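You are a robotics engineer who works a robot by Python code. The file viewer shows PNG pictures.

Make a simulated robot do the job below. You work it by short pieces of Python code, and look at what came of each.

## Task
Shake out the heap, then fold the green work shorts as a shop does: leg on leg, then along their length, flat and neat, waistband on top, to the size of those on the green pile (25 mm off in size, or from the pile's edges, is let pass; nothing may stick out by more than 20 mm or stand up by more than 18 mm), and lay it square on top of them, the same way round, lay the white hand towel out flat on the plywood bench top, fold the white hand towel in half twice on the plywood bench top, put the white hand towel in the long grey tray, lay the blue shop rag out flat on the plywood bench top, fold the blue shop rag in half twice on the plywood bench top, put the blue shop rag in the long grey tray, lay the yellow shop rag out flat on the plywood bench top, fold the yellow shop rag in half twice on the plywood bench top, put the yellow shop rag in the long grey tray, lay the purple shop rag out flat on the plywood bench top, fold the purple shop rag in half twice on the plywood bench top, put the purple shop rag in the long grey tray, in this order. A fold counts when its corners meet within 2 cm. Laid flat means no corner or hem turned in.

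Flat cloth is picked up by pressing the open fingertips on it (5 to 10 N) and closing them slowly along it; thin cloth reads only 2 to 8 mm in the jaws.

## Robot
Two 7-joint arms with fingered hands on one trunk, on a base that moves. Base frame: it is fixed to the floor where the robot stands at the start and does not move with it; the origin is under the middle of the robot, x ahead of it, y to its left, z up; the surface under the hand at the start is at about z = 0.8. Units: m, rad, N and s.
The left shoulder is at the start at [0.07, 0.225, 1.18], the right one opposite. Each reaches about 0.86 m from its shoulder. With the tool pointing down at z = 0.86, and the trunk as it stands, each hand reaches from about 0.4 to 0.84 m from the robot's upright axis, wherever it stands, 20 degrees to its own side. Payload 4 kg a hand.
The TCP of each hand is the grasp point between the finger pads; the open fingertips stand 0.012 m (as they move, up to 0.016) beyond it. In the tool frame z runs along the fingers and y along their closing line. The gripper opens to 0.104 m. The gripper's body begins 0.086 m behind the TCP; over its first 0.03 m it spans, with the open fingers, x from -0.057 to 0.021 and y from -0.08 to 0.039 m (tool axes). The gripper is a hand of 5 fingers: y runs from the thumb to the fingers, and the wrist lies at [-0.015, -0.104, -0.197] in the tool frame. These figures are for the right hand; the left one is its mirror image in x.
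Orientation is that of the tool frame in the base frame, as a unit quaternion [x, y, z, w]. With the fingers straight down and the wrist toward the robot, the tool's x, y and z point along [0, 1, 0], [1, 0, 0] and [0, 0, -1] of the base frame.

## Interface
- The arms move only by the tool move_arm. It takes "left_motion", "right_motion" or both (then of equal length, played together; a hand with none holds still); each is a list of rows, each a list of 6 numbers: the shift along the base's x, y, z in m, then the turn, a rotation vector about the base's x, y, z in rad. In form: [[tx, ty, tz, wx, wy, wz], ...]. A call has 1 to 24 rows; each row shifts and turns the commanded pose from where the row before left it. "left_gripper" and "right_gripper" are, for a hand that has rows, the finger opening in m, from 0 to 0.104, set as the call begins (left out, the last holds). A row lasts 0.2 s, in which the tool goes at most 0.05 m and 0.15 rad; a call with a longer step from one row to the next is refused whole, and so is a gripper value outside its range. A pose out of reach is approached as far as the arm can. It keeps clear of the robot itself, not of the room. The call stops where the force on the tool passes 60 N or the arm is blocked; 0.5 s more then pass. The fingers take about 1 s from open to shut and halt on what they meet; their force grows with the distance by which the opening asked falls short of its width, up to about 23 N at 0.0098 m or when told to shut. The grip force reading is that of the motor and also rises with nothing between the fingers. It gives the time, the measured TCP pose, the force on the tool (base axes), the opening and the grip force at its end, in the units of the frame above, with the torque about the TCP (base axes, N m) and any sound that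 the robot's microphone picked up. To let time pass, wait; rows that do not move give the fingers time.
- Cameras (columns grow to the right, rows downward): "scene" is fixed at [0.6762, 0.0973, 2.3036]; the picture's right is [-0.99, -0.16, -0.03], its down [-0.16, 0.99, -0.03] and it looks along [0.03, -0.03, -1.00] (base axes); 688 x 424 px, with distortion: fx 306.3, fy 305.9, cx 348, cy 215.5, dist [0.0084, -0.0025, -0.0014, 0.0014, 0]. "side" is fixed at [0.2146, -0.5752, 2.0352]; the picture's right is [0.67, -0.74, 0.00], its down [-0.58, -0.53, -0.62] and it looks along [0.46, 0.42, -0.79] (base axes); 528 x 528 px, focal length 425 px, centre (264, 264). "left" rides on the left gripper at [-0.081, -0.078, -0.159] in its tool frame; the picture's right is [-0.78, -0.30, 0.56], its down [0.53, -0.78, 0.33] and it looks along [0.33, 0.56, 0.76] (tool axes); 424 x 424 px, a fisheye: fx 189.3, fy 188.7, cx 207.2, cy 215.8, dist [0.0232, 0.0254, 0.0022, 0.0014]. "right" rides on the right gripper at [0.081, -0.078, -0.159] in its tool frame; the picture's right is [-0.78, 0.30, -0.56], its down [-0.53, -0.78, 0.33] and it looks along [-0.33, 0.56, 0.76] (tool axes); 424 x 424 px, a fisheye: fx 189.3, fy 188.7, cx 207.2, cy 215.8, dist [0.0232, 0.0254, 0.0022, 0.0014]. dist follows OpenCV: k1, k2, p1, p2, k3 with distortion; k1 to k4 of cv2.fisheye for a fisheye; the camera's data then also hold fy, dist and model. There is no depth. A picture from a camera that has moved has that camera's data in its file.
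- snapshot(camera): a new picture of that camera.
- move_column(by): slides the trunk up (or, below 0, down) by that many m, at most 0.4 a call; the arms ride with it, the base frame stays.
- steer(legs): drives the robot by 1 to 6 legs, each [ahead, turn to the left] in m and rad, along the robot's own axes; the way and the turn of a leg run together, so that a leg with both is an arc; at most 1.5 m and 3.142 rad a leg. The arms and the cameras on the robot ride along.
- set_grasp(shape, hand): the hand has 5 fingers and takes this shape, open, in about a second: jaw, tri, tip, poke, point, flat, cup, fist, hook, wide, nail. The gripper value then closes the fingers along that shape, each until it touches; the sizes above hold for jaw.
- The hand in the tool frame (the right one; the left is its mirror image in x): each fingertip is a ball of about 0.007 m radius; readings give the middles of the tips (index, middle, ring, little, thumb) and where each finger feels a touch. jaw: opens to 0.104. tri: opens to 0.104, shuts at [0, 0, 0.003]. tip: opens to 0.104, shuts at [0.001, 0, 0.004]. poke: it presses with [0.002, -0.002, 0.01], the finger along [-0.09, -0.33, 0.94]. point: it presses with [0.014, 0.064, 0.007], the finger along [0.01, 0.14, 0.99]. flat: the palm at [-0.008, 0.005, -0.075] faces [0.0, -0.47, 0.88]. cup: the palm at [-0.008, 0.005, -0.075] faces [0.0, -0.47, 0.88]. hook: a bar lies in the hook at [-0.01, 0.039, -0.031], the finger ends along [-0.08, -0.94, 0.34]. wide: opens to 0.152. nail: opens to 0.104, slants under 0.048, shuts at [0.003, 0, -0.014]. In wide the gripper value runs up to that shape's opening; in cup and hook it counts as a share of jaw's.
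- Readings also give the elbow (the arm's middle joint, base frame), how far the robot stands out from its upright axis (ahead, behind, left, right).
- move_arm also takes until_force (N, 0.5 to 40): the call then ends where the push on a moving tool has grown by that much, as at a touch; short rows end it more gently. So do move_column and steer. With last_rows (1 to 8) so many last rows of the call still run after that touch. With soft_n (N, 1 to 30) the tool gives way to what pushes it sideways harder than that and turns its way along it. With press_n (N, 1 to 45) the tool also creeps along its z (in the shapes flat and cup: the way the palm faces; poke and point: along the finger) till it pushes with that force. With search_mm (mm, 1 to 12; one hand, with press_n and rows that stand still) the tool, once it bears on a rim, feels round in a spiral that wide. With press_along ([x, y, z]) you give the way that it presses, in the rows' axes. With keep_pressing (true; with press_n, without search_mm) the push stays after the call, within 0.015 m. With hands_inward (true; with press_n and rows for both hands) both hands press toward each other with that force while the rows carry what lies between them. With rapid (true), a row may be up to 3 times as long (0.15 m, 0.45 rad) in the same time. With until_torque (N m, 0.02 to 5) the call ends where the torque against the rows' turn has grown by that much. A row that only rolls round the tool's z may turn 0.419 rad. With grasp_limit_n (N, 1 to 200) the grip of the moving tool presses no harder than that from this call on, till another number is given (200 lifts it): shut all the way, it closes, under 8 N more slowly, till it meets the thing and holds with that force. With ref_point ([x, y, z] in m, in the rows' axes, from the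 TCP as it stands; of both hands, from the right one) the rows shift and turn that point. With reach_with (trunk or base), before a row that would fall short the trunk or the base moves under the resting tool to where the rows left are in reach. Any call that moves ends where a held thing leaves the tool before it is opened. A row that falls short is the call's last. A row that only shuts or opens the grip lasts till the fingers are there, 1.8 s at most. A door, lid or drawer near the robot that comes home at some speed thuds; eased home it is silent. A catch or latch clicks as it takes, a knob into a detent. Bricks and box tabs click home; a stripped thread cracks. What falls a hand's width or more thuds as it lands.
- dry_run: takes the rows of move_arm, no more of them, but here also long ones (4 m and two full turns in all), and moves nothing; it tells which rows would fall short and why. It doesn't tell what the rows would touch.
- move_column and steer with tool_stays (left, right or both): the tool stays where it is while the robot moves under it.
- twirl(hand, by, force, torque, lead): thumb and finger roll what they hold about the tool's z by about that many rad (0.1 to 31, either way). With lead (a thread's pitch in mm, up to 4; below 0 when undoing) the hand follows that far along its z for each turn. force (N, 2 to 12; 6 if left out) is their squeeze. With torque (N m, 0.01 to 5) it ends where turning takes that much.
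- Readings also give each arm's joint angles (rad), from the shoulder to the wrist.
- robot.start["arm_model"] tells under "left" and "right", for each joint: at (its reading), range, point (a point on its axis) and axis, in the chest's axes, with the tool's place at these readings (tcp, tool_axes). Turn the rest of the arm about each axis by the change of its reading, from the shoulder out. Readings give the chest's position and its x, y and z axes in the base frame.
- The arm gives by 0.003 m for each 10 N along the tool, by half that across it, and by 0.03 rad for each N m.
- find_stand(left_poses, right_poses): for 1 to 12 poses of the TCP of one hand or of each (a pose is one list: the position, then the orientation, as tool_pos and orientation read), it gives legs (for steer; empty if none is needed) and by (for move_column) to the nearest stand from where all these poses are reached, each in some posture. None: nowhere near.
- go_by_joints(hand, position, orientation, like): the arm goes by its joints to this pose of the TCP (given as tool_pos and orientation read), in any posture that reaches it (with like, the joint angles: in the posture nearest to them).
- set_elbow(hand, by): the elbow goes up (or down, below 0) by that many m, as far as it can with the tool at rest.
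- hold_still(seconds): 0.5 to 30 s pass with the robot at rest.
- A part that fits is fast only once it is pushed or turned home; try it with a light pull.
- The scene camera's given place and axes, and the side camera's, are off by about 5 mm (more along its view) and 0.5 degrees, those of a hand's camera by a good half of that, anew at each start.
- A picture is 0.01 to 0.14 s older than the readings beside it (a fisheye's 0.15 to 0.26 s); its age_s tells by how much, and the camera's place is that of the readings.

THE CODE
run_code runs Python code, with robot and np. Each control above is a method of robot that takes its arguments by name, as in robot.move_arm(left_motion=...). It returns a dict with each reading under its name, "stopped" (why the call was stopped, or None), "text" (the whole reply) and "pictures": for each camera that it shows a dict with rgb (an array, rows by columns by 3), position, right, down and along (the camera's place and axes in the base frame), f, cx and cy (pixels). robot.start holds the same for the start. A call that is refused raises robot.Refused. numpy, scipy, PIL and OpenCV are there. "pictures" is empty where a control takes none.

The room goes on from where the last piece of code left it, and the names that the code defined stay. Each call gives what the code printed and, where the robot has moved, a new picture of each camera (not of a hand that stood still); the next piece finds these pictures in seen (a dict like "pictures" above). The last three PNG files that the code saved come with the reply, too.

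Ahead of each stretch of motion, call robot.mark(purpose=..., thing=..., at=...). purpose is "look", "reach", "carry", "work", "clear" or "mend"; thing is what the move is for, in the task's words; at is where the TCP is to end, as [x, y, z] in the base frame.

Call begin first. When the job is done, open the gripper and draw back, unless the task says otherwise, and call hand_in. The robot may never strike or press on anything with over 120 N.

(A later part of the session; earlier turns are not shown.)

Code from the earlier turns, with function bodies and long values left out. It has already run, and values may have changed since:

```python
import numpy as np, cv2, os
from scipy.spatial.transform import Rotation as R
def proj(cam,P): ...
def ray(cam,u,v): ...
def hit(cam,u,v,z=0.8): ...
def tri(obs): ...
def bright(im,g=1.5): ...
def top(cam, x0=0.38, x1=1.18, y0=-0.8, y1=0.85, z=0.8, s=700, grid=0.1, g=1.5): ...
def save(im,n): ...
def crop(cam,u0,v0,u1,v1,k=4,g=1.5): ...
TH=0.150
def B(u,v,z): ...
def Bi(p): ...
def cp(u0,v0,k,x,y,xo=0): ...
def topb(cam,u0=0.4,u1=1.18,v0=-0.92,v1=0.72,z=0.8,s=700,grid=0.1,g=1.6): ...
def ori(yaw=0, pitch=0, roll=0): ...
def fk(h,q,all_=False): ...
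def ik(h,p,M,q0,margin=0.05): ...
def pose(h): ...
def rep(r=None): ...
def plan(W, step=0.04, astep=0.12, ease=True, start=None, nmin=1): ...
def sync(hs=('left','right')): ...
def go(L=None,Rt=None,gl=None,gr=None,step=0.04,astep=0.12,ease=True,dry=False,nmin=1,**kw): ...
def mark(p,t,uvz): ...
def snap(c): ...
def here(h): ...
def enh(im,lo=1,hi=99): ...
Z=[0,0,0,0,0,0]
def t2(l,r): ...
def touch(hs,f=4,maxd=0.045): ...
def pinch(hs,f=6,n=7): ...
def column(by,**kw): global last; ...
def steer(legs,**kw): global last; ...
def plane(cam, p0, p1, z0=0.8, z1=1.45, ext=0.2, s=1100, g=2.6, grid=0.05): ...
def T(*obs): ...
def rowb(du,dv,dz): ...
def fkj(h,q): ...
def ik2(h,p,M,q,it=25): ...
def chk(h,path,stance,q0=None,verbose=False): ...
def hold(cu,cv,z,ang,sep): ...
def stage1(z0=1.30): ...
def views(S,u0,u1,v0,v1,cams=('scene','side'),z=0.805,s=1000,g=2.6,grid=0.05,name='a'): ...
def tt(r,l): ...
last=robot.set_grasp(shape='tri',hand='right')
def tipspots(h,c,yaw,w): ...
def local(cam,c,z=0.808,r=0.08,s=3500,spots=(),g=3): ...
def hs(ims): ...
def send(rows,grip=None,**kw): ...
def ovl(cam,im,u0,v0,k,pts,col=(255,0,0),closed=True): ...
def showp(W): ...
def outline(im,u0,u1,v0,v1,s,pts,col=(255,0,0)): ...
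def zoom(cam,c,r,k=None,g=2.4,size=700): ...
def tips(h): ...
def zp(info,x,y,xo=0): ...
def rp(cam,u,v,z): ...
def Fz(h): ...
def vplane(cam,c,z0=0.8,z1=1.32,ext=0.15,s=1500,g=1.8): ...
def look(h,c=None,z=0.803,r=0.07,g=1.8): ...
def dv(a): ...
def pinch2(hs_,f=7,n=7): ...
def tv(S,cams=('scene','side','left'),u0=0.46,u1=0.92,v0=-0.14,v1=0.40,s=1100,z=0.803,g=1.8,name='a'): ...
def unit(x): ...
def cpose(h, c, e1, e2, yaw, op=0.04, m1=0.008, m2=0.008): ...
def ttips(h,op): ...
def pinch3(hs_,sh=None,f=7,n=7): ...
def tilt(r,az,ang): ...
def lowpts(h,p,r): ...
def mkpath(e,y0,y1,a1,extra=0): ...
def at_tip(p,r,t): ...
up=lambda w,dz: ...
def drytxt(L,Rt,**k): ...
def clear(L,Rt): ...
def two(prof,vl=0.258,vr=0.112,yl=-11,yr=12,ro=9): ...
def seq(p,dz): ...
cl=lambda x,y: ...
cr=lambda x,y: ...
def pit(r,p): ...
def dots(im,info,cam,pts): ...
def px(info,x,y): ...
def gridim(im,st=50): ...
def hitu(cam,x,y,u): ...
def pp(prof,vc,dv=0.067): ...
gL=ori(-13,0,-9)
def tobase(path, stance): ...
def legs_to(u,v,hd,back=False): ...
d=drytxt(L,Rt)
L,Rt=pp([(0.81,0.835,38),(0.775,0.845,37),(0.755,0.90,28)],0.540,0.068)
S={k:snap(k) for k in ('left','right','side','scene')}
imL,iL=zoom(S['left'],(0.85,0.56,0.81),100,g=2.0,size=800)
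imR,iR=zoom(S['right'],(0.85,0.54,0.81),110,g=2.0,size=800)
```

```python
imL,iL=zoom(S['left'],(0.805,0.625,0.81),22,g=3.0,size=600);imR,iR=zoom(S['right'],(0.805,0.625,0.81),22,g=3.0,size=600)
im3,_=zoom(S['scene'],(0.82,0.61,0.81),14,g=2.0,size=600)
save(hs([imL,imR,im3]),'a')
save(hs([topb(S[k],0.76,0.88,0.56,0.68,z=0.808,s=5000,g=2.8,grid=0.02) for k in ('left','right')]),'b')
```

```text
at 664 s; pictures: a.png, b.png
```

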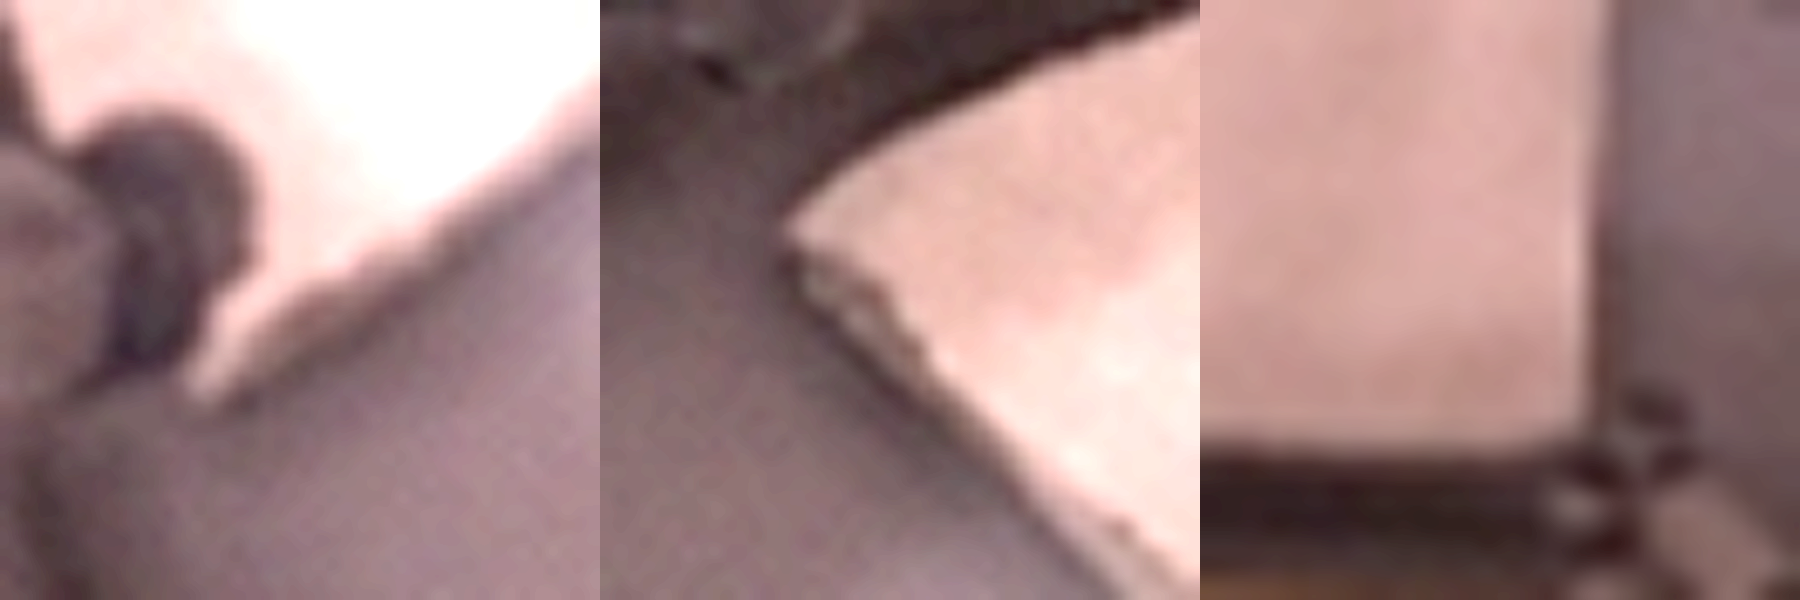

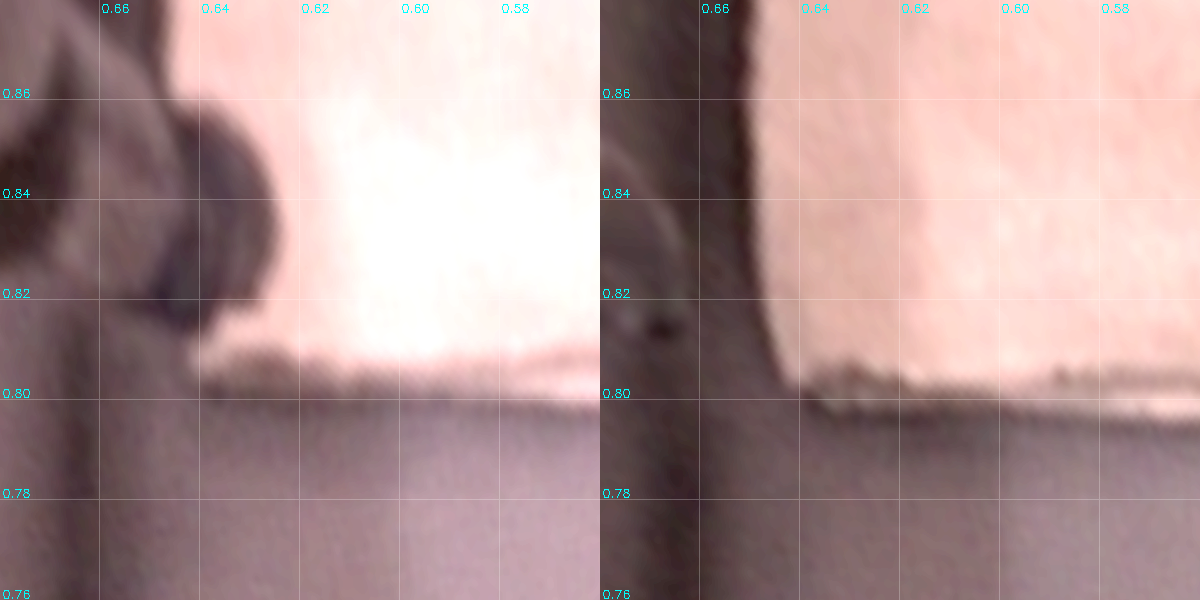

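```python
def avg(c,n=4):
    cs=[snap(c) for i in range(n)];o=dict(cs[0]);o['rgb']=np.mean([x['rgb'].astype(np.float32) for x in cs],0).round().astype(np.uint8);return o
SA={k:avg(k) for k in ('scene','side')}
save(np.hstack([topb(SA[k],0.86,1.13,-0.59,-0.31,z=0.806,s=3000,g=2.2,grid=0.05) for k in ('scene','side')]),'a')
save(np.hstack([topb(SA[k],0.82,1.11,-0.87,-0.59,z=0.806,s=3000,g=1.7,grid=0.05) for k in ('scene','side')]),'b')
save(np.hstack([topb(SA[k],0.91,1.16,-0.05,0.26,z=0.806,s=2800,g=2.2,grid=0.05) for k in ('scene','side')]),'c')
```

```text
at 664 s; pictures: a.png, b.png, c.png
```

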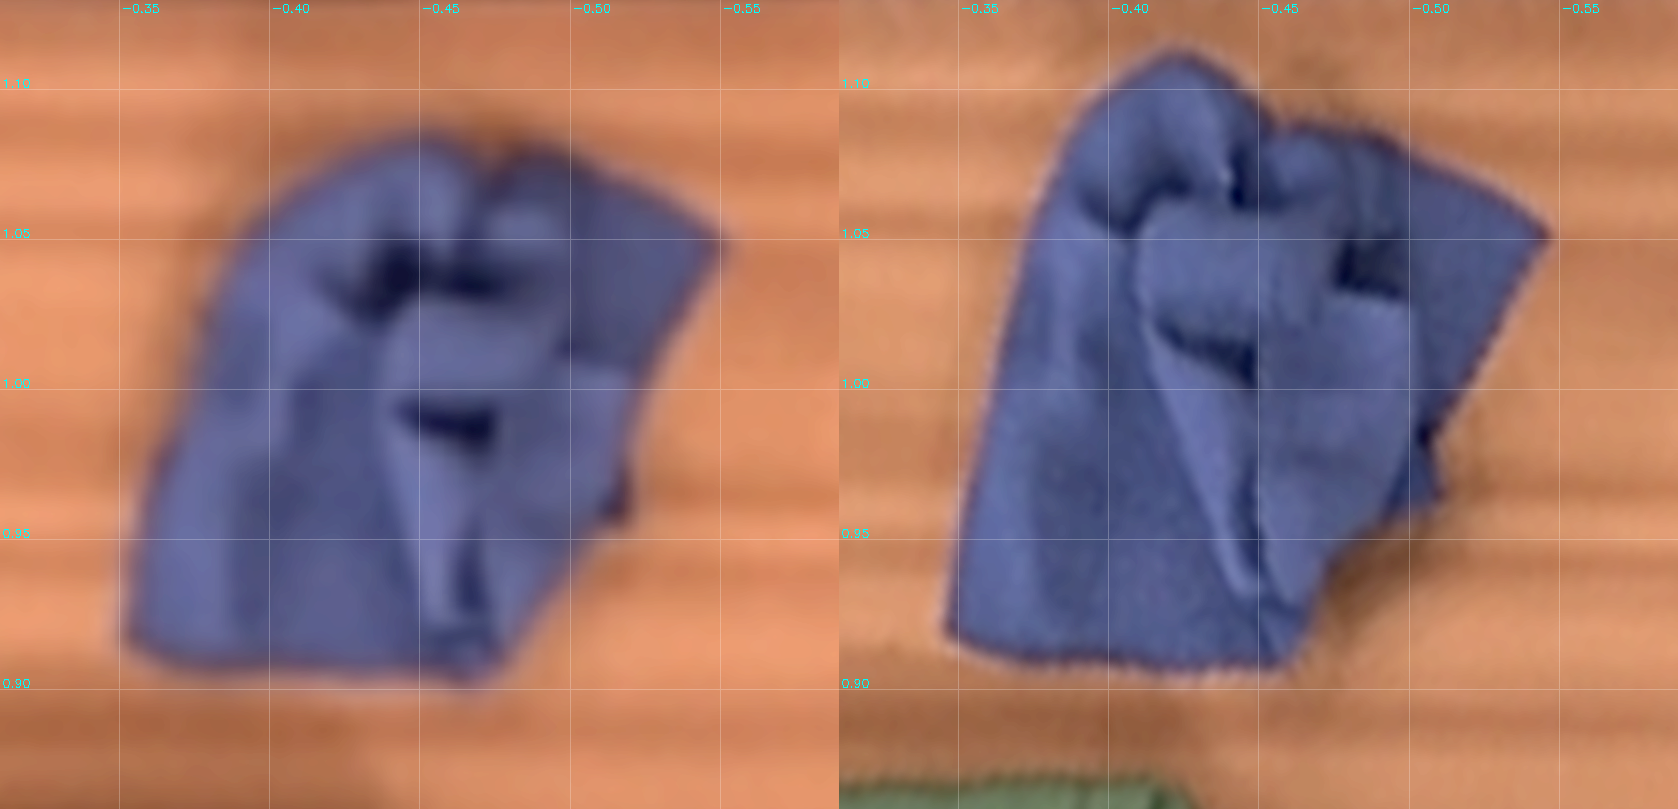

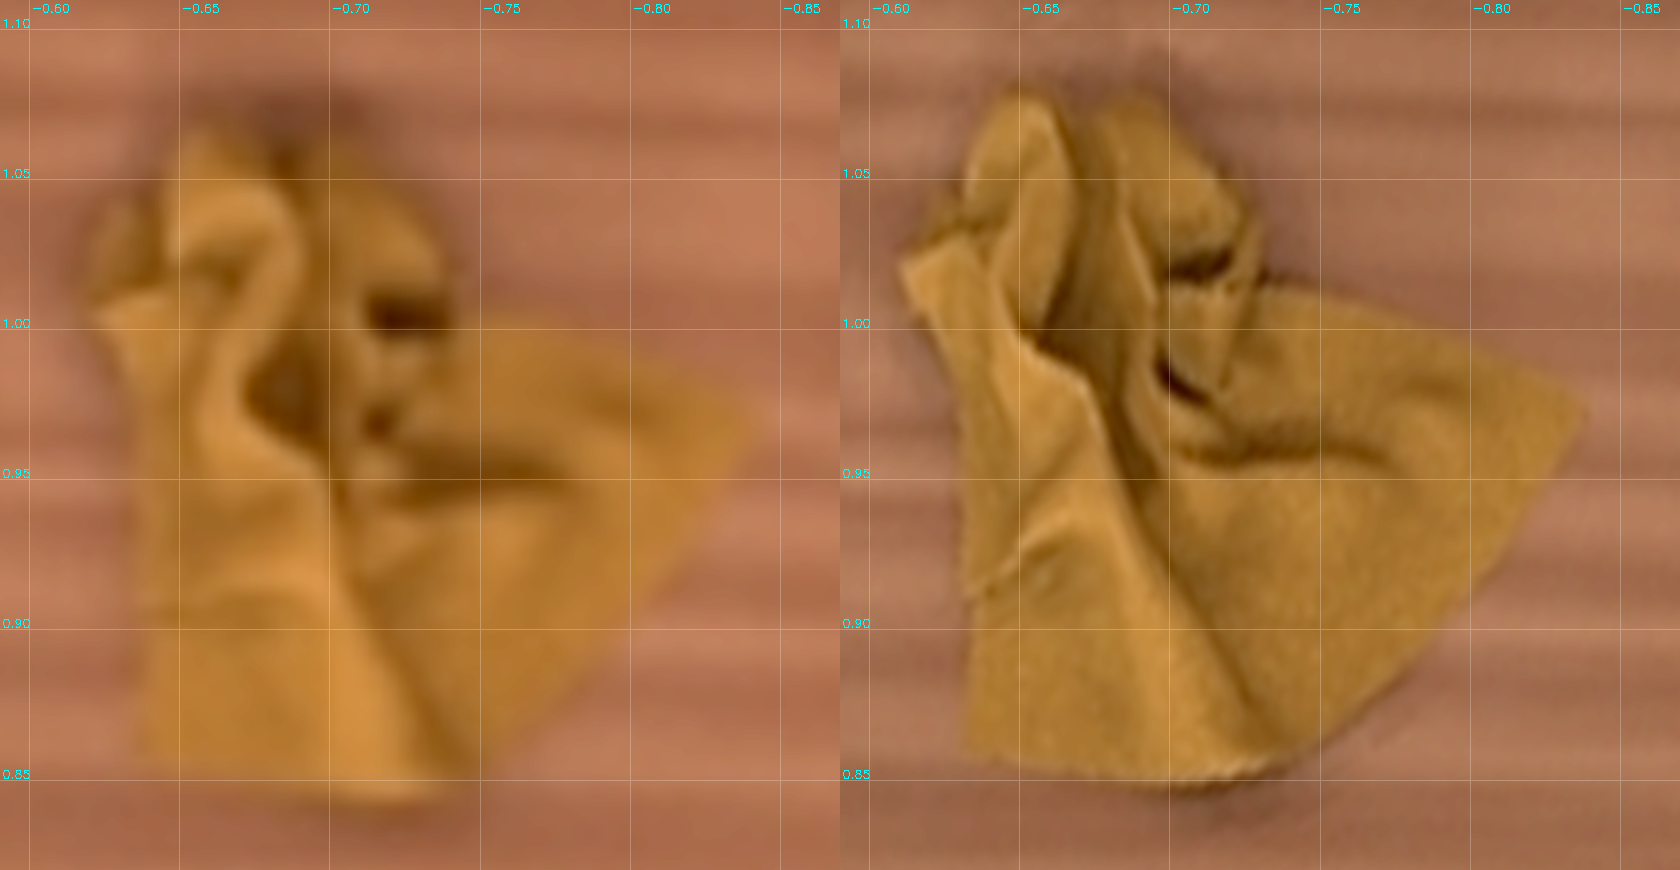

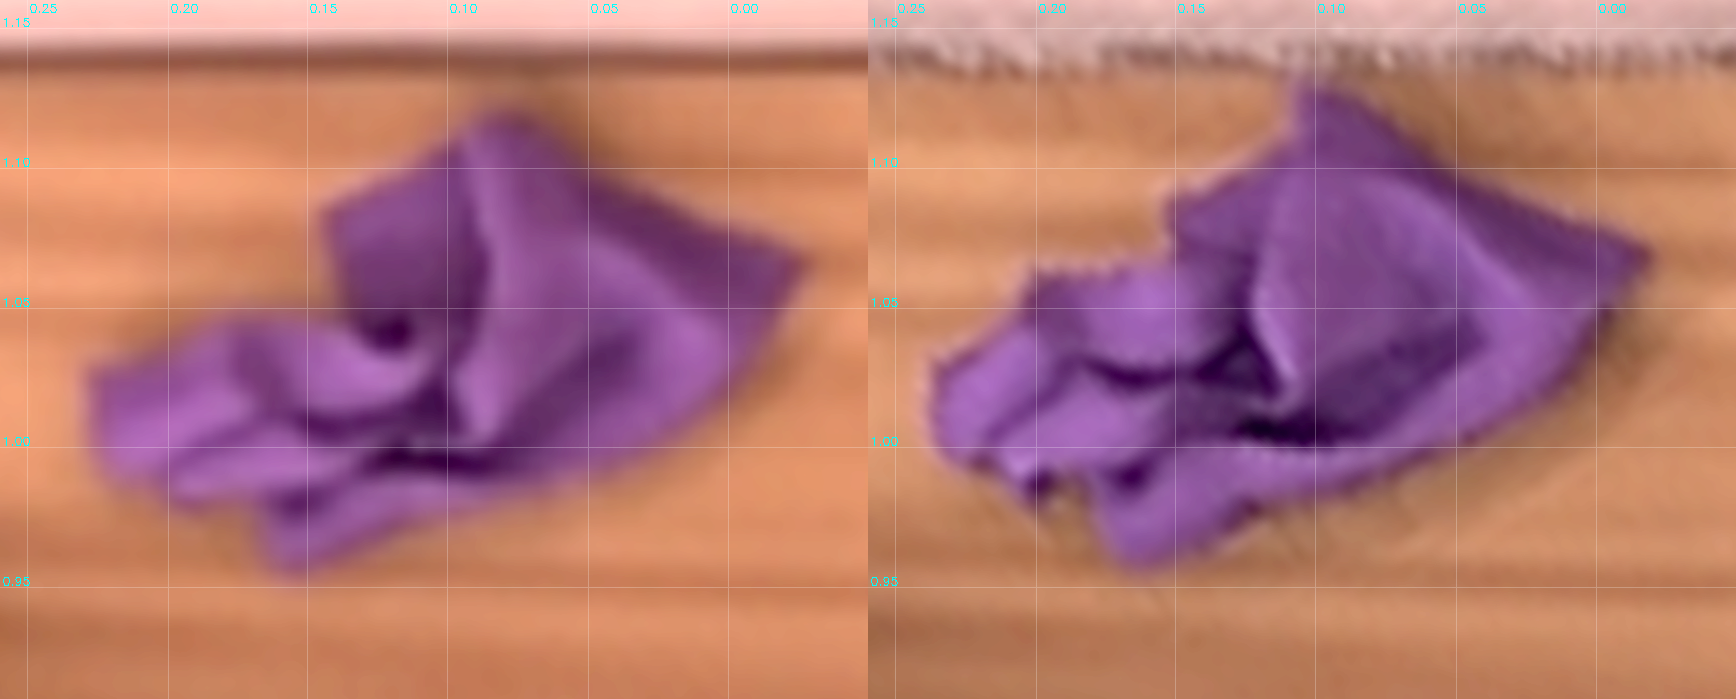

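```python
def rel(a,l,z,yaw,pitch=0):
    x,y,h0=last['robot x, y, heading'];c=Bi([x,y,0]);hd=h0-TH
    return ((c[0]+a*np.cos(hd)-l*np.sin(hd),c[1]+a*np.sin(hd)+l*np.cos(hd),z),ori(yaw+np.degrees(hd),pitch))
cA=(0.917,-0.349);e1=(0.96,-0.22);e2=(-0.08,-1)
for yw in (-55,-35,-15):
    p,o=cpose('right',cA,e1,e2,yw,op=0.042,m1=0.009,m2=0.009);print(yw,p.round(3),o.round(3))
    for st in [(0.225,0.07,0,1.19),(0.225,0.07,0,1.13),(0.22,0.04,0,1.15)]:
        print('   ',st,chk('right',[((0.8,-0.2,0.98),ori(-15)),((p[0],p[1],0.87),ori(yw)),((p[0],p[1],0.813),ori(yw))],st))
rl=rel(0.52,0.24,1.0,-25);print(rl[0])
q,e,pts=ik2('left',*( (lambda Rc,c:(Rc.inv().apply(B(*rl[0])-c),(Rc.inv()*rl[1]).as_matrix()))(R.from_euler('z',last['robot x, y, heading'][2]),np.array(last['chest position']))),np.array([0.9,0.6,-1.2,1.8,0.2,-1.3,0.6]));print(q.round(2),e)
```

```text
-55 [ 0.941 -0.383] [0.027 0.028]
    (0.225, 0.07, 0, 1.19) e0.000/0.000 x0.40 m0.52 | e0.000/0.000 x0.61 m0.76 | e0.000/0.000 x0.62 m0.60
    (0.225, 0.07, 0, 1.13) e0.000/0.000 x0.40 m0.41 | e0.000/0.000 x0.60 m0.68 | e0.000/0.000 x0.61 m0.76
    (0.22, 0.04, 0, 1.15) e0.000/0.000 x0.41 m0.40 | e0.000/0.000 x0.60 m0.67 | e0.000/0.000 x0.61 m0.74
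-35 [ 0.948 -0.376] [0.033 0.02 ]
    (0.225, 0.07, 0, 1.19) e0.000/0.000 x0.40 m0.52 | e0.000/0.000 x0.60 m0.83 | e0.000/0.000 x0.61 m0.69
    (0.225, 0.07, 0, 1.13) e0.000/0.000 x0.40 m0.41 | e0.000/0.000 x0.59 m0.85 | e0.000/0.000 x0.60 m0.83
    (0.22, 0.04, 0, 1.15) e0.000/0.000 x0.41 m0.40 | e0.000/0.000 x0.59 m0.85 | e0.000/0.000 x0.60 m0.82
-15 [ 0.952 -0.373] [0.037 0.016]
    (0.225, 0.07, 0, 1.19) e0.000/0.000 x0.40 m0.52 | e0.000/0.000 x0.60 m0.80 | e0.000/0.000 x0.62 m0.65
    (0.225, 0.07, 0, 1.13) e0.000/0.000 x0.40 m0.41 | e0.000/0.000 x0.59 m0.88 | e0.000/0.000 x0.60 m0.80
    (0.22, 0.04, 0, 1.15) e0.000/0.000 x0.41 m0.40 | e0.000/0.000 x0.59 m0.90 | e0.000/0.000 x0.60 m0.81
(np.float64(0.5937326711797849), np.float64(0.6013906798516202), 1.0)
[ 0.99  1.07 -0.84  2.04  1.16 -1.28  0.42] 5.13999000009826e-05
at 664 s; pictures: none, as the robot has not moved
```

```python
mark('reach','blue shop rag',(0.945,-0.378,0.815))
Rt=[((0.74,0.42,0.96),ori(10,18,4)),rel(0.56,-0.22,0.98,-15)]
L=[((0.75,0.615,0.97),pit(gL,30)),((0.73,0.62,1.03),pit(gL,34))]
d=drytxt(L,Rt);print(d,clear(L,Rt))
if 'every row' in d:
    go(L,Rt,gl=0.042,gr=0.042,step=0.045,astep=0.13)
    rl=rel(0.54,0.24,1.02,-30)
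    try:
        last=robot.go_by_joints(hand='left',position=B(*rl[0]).tolist(),orientation=rl[1].as_quat().tolist(),like=[0.99,0.9,-0.95,1.9,0.9,-1.28,0.45]);sync()
    except robot.Refused as e: print('refused',e)
rep()
```

```text
every row is in reach (np.float64(0.025), 0, 19, (np.int64(0), np.int64(0)))
t 671.2 stopped None base [0.0866, 0.2841, 0.339] chest z 1.1914
  left uvz [0.6132 0.6053 1.0199] yaw -19 z [ 0. -0. -1.] F [-0.9, -0.8, -0.3] w 0.0424 g 0.1 q [ 1.04  1.02 -0.81  1.94  1.25 -1.31  0.26] el [0.27 0.8  1.11]
  right uvz [0.7209 0.1555 0.9812] yaw -4 z [ 0.    0.01 -1.  ] F [0.4, 0.5, 0.9] w 0.0412 g 0.1 q [ 1.1   0.83 -1.03  1.98  0.74 -1.63  1.18] el [ 0.49 -0.13  1.09]
at 671 s; pictures: scene, right, left, side
```

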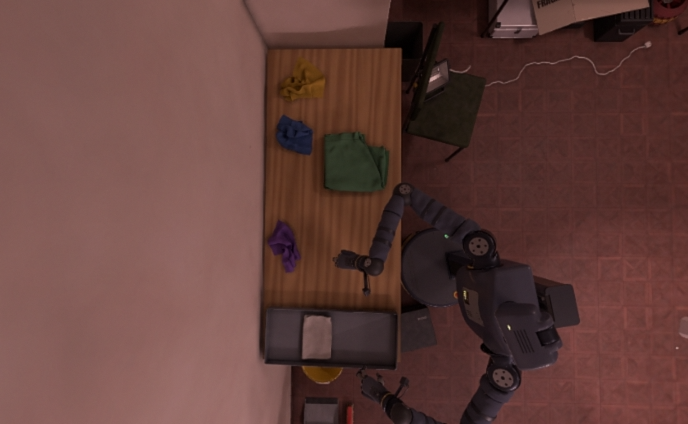

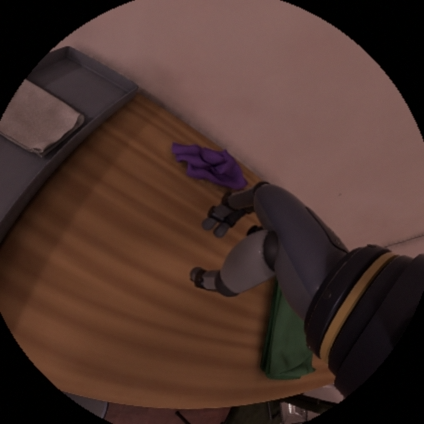

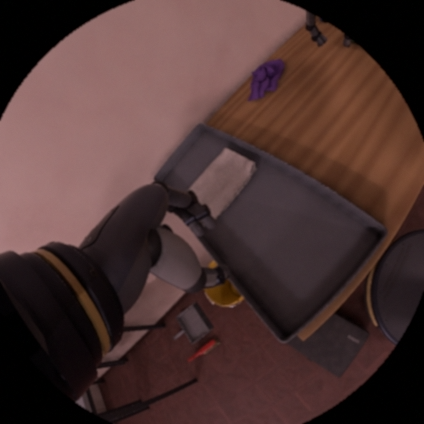

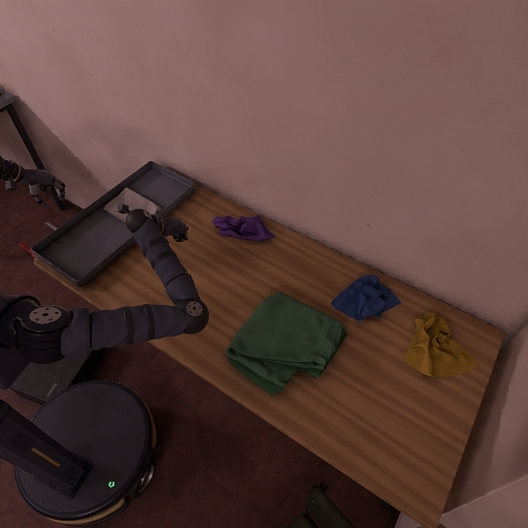

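```python
h=last['robot x, y, heading'][2]-TH
steer([[-0.11,0],[0,float(np.radians(-62)-h)],[0.088,0],[0.197,float(np.radians(62))]]);rep()
```

```text
base uv [0.223 0.072] heading -0.5 None
t 679.3 stopped None base [0.2099, 0.105, 0.141] chest z 1.1913
  left uvz [0.7637 0.3075 1.0186] yaw -31 z [ 0. -0. -1.] F [0.3, 0.3, 0.2] w 0.0424 g 0.0 q [ 1.04  1.02 -0.81  1.94  1.25 -1.31  0.26] el [0.46 0.57 1.11]
  right uvz [ 0.7834 -0.1523  0.9798] yaw -15 z [ 0.  0. -1.] F [-0.1, -0.4, -0.5] w 0.0412 g 0.1 q [ 1.1   0.83 -1.03  1.98  0.73 -1.63  1.18] el [ 0.5  -0.39  1.09]
at 679 s; pictures: scene, right, left, side
```

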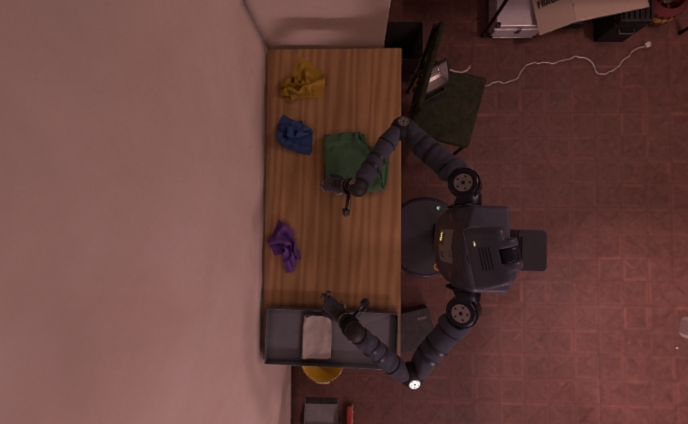

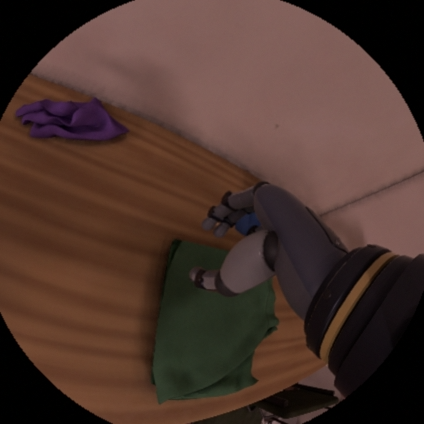

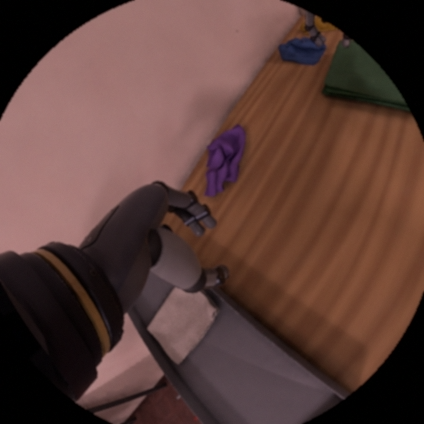

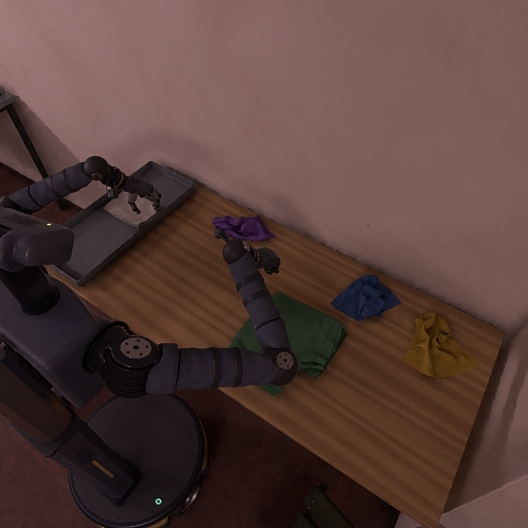

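```python
p,o=cpose('right',cA,e1,e2,-52,op=0.042,m1=0.009,m2=0.009);print(p)
Rt=[((0.905,-0.31,0.945),ori(-42)),((p[0],p[1],0.852),ori(-52))]
d=drytxt(None,Rt);print(d)
if 'every row' in d: go(Rt=Rt,step=0.045)
rep()
cam=snap('right')
save(hs([local(cam,(0.96,-0.40),z=0.803,r=0.09,s=4200,spots=[x[:2] for x in tips('right')[[0,1,4]]],g=2.4),cv2.resize(bright(cam['rgb'],2.0),None,fx=1.78,fy=1.78)]),'a')
```

```text
[ 0.94229341 -0.38204602]
every row is in reach
t 681.6 stopped None base [0.2099, 0.105, 0.141] chest z 1.1918
  left uvz [0.7633 0.3072 1.019 ] yaw -31 z [ 0. -0. -1.] F [-0.3, 0.6, -0.2] w 0.0424 g 0.0 q [ 1.04  1.02 -0.81  1.94  1.25 -1.31  0.26] el [0.46 0.57 1.11]
  right uvz [ 0.9407 -0.3828  0.851 ] yaw -52 z [ 0.    0.01 -1.  ] F [1.6, 0.0, -0.1] w 0.0412 g 0.1 q [ 1.13  0.57 -1.02  0.74  0.53 -1.18  1.13] el [ 0.56 -0.32  1.08]
at 682 s; pictures: scene, right, side, a.png
```

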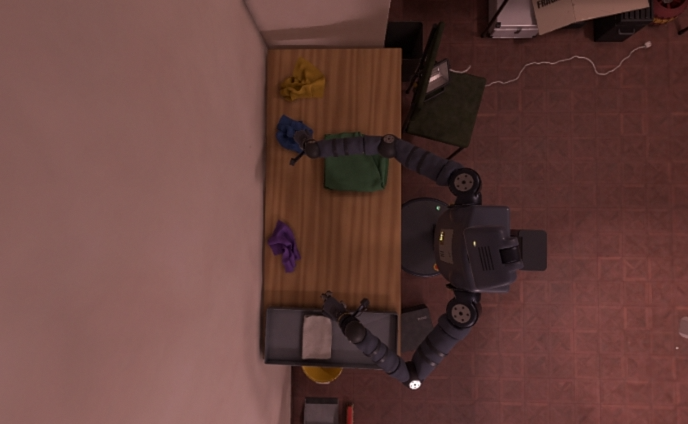

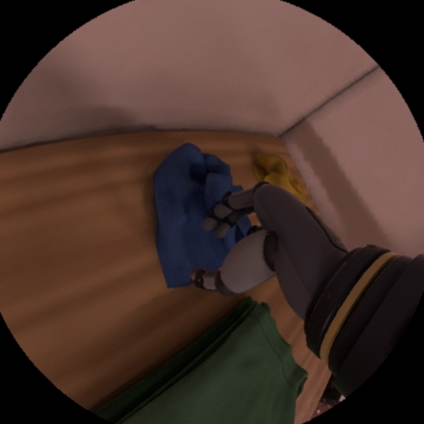

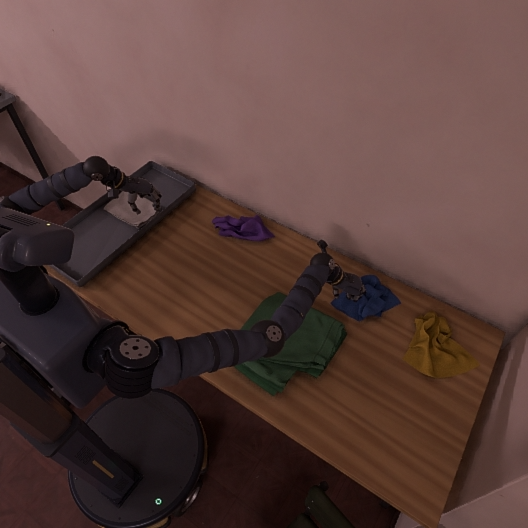

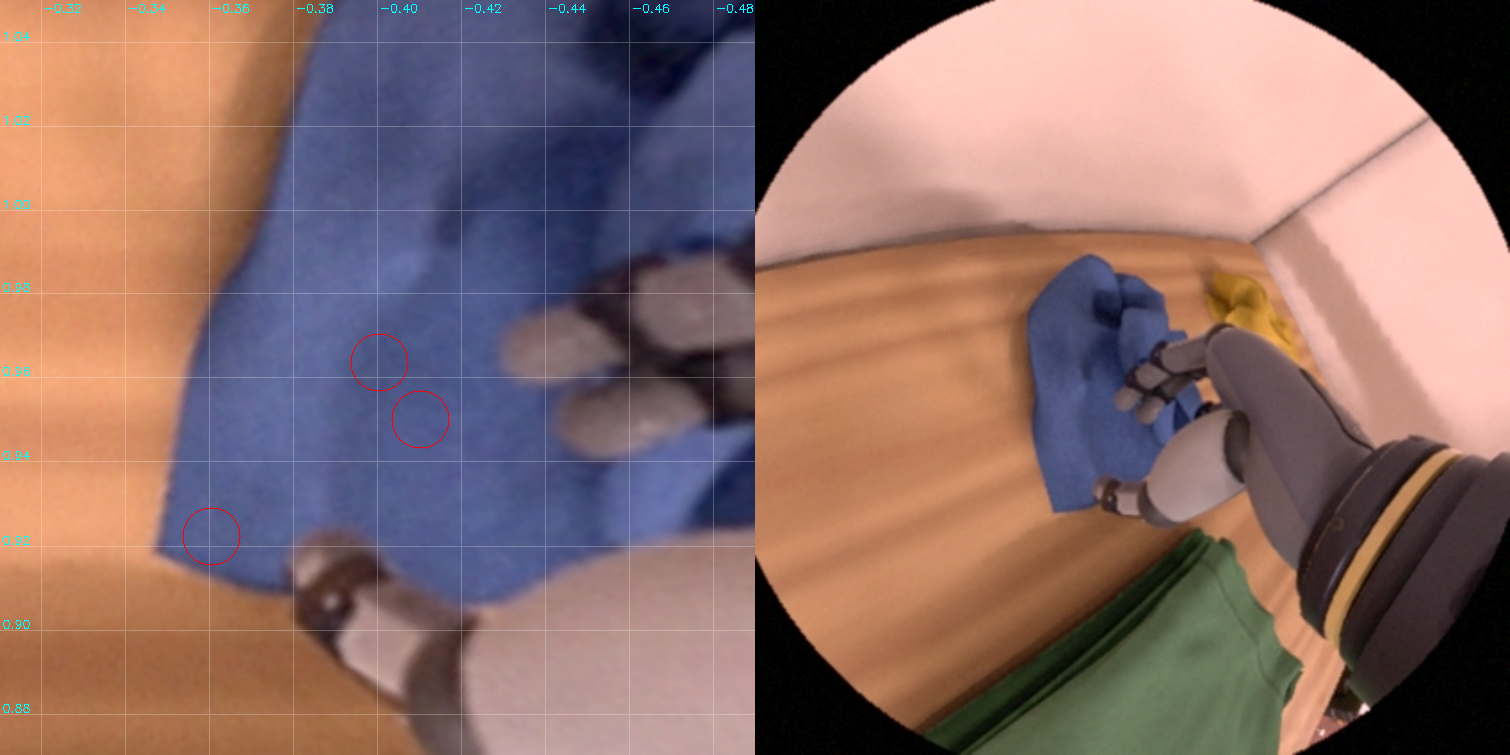

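```python
from scipy.interpolate import PchipInterpolator as PI
def simdrag(path,poly,c0,Lz=0.135,name='a',cam=None,u0=0.44,u1=1.16,v0=-0.9,v1=0.42,s=1000):
    path=np.array(path);d=np.r_[0,np.cumsum(np.linalg.norm(np.diff(path,axis=0),axis=1))];P=PI(d,path)(np.arange(0,d[-1],0.002))
    a0=np.arctan2(*(np.array(c0)-P[0])[::-1]);q=P[0]+Lz*np.array([np.cos(a0),np.sin(a0)])
    im=topb(cam or SA['scene'],u0,u1,v0,v1,s=s,grid=0.1)
    f=lambda X:np.stack([(v1-X[:,1])*s,(u1-X[:,0])*s],1).astype(np.int32)
    for i,p in enumerate(P):
        q=p+Lz*unit(q-p);a=np.arctan2(*(q-p)[::-1])-a0
        X=p+(np.array(poly)-P[0])@np.array([[np.cos(a),np.sin(a)],[-np.sin(a),np.cos(a)]])
        if i%45==0 or i==len(P)-1: cv2.polylines(im,[f(X)],True,(0,0,255),1);print(p.round(2),round(np.degrees(a)),end='; ')
    cv2.polylines(im,[f(P)],False,(255,0,0),1);save(im,name);print('\n',X.round(3).tolist())
poly=[(0.917,-0.349),(1.04,-0.385),(1.085,-0.45),(1.05,-0.55),(0.957,-0.518),(0.905,-0.47)]
simdrag([(0.944,-0.383),(0.975,-0.27),(0.965,-0.13),(0.90,-0.02),(0.78,0.045),(0.65,0.03),(0.57,-0.02)],poly,(0.99,-0.455))
```

```text
[ 0.94 -0.38] 0; [ 0.97 -0.3 ] -23; [ 0.97 -0.21] -27; [ 0.96 -0.12] -27; [ 0.92 -0.04] -14; [0.85 0.02] 1; [0.76 0.04] 21; [0.67 0.03] 42; [ 0.59 -0.  ] 61; [ 0.57 -0.02] 67; 
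 [[0.529, -0.031], [0.61, 0.068], [0.687, 0.085], [0.766, 0.014], [0.7, -0.06], [0.636, -0.089]]
at 682 s; pictures: a.png
```

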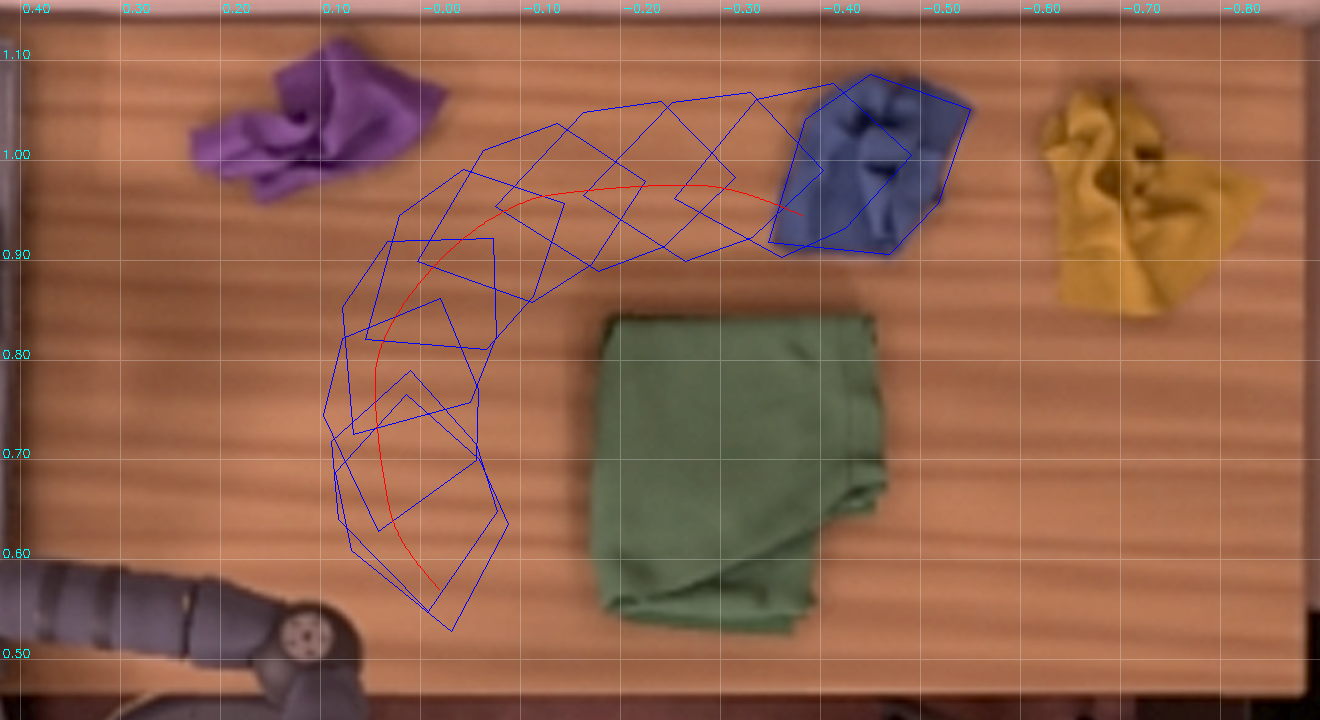

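```python
go(Rt=[((0.944,-0.383,0.816),ori(-52))],step=0.02)
pinch3('right',{'right':(0.002,-0.003)},f=7,n=7)
mark('carry','blue shop rag',(0.63,-0.04,0.835))
go(Rt=[((0.95,-0.375,0.84),ori(-52)),((0.966,-0.33,0.845),ori(-58))],step=0.02)
rep()
cam=snap('right')
save(cv2.resize(bright(cam['rgb'],2.0),None,fx=2,fy=2),'a')
simdrag([(0.944,-0.383),(0.975,-0.27),(0.965,-0.13),(0.90,-0.01),(0.80,0.10),(0.70,0.125),(0.645,0.06),(0.635,-0.045)],poly,(0.99,-0.455),name='b')
```

```text
press {'right': 0.8123} {'right': 4.33} {'right': [0.8082, 0.8084, 0.8095]}
 shut {'right': ([0.9438, -0.3859, 0.8134], 0.0002, 7.4)}
t 687.3 stopped None base [0.2099, 0.105, 0.141] chest z 1.193
  left uvz [0.7653 0.3063 1.0201] yaw -31 z [ 0. -0. -1.] F [-0.2, -0.3, 0.1] w 0.0424 g 0.0 q [ 1.04  1.02 -0.81  1.94  1.25 -1.31  0.26] el [0.46 0.57 1.11]
  right uvz [ 0.9659 -0.3313  0.8406] yaw -58 z [ 0. -0. -1.] F [0.3, 0.1, 0.0] w 0.0002 g 22.9 q [ 1.2   0.34 -1.02  0.48  0.43 -1.17  1.24] el [ 0.59 -0.25  1.09]
[ 0.94 -0.38] 0; [ 0.97 -0.3 ] -23; [ 0.97 -0.21] -27; [ 0.96 -0.12] -27; [ 0.92 -0.04] -15; [0.87 0.04] -7; [0.8 0.1] 4; [0.71 0.12] 22; [0.65 0.07] 55; [ 0.64 -0.02] 89; [ 0.64 -0.04] 98; 
 [[0.605, -0.076], [0.623, 0.051], [0.681, 0.105], [0.785, 0.084], [0.767, -0.012], [0.727, -0.071]]
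at 687 s; pictures: scene, right, side, a.png, b.png
```

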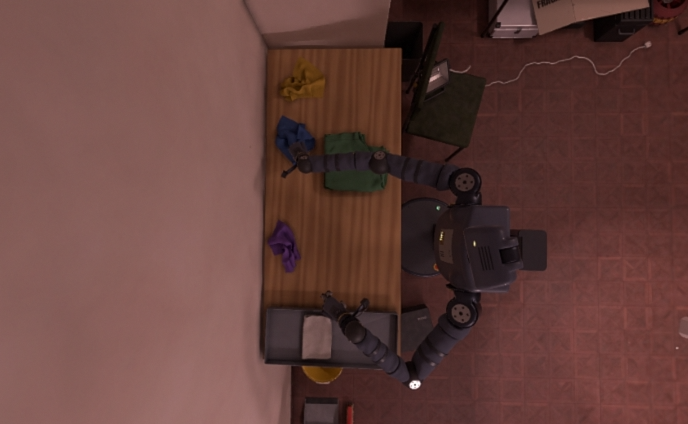

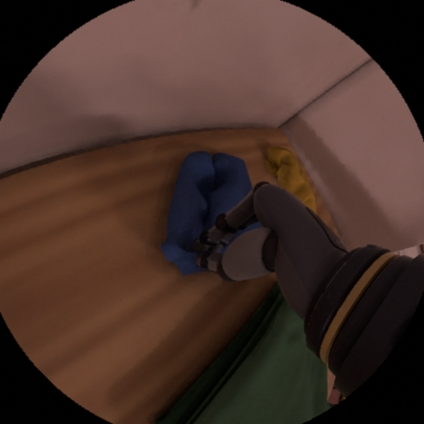

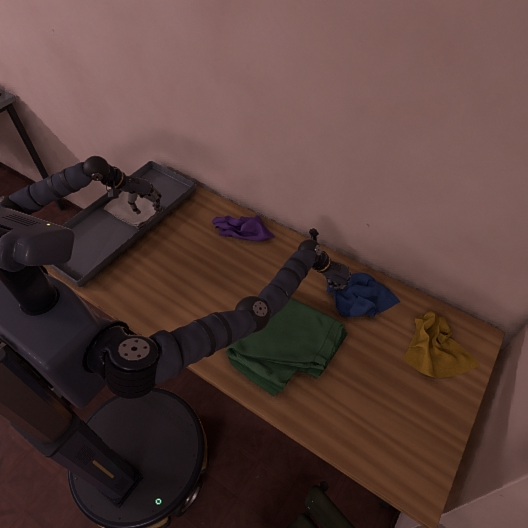

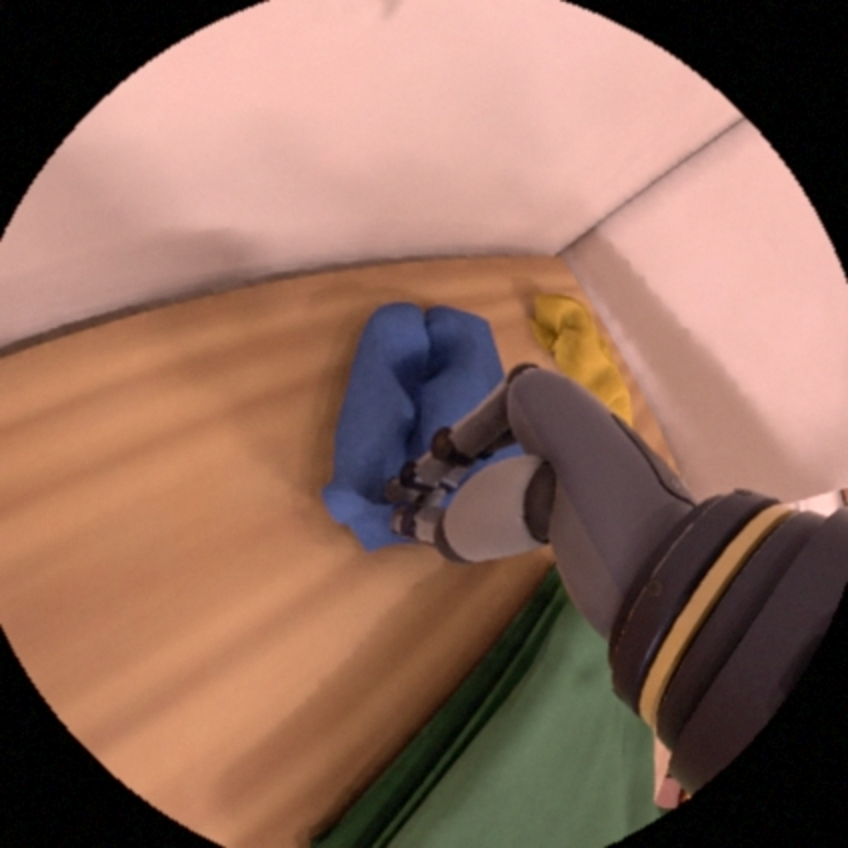

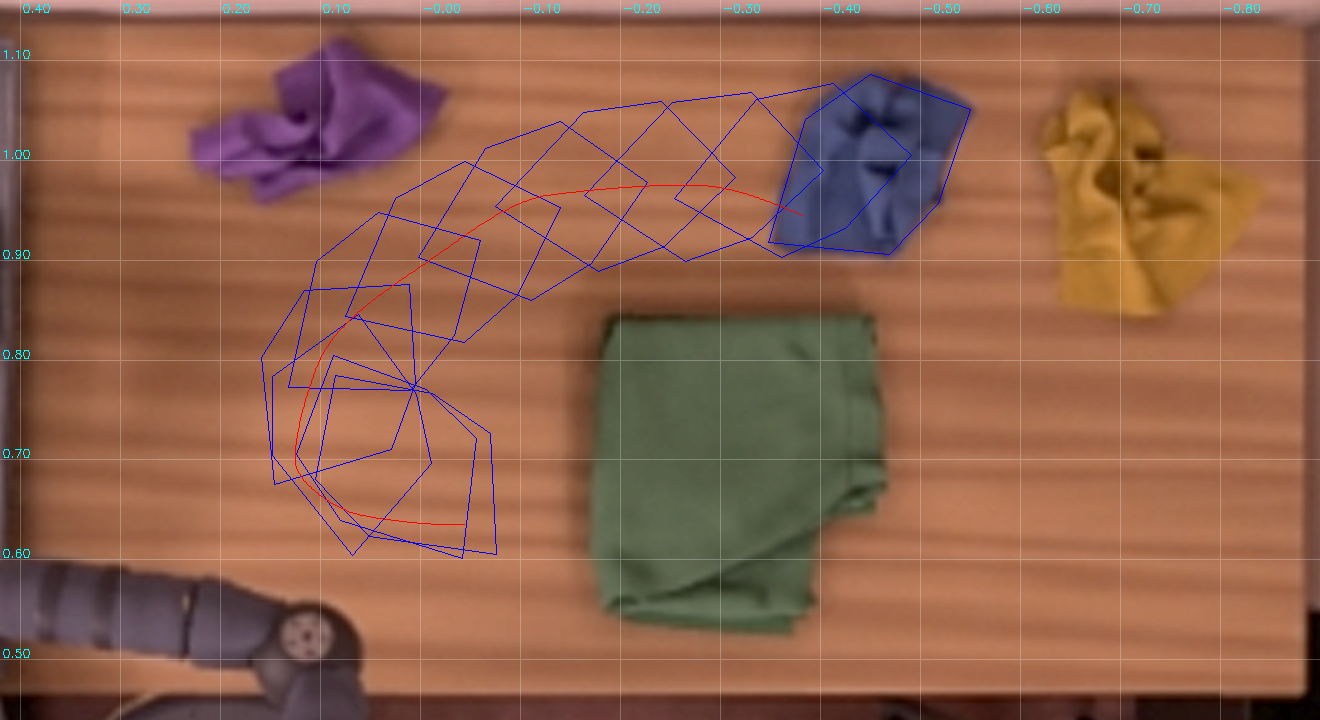

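```python
Rt=[((0.972,-0.25,0.84),ori(-62)),((0.962,-0.13,0.835),ori(-60)),((0.90,-0.01,0.832),ori(-48)),((0.80,0.095,0.83),ori(-26)),((0.70,0.12,0.83),ori(2)),((0.648,0.06,0.83),ori(30)),((0.635,-0.05,0.83),ori(52))]
print(clear([(None,None)]*len(Rt),Rt));d=drytxt(None,Rt);print(d)
if 'every row' in d: go(Rt=Rt,step=0.035,astep=0.13)
rep()
S={k:snap(k) for k in ('left','right','side','scene')}
tv(S,cams=('scene','side','left','right'),u0=0.52,u1=0.94,v0=-0.16,v1=0.26,s=1100,g=2.2)
```

```text
(np.float64(0.058), 24, 48, (np.int64(7), np.int64(0)))
every row is in reach
t 693.7 stopped None base [0.2099, 0.105, 0.141] chest z 1.1931
  left uvz [0.7652 0.3065 1.02  ] yaw -31 z [ 0. -0. -1.] F [-0.2, 0.3, 0.8] w 0.0424 g 0.0 q [ 1.04  1.02 -0.81  1.94  1.25 -1.31  0.26] el [0.46 0.57 1.11]
  right uvz [ 0.6359 -0.0487  0.8305] yaw 52 z [-0.  0. -1.] F [-0.4, 0.1, 0.1] w 0.0002 g 22.8 q [ 1.06  0.99 -1.58  2.17  0.82 -0.77  0.45] el [ 0.46 -0.42  1.1 ]
at 694 s; pictures: scene, right, side, a.png
```

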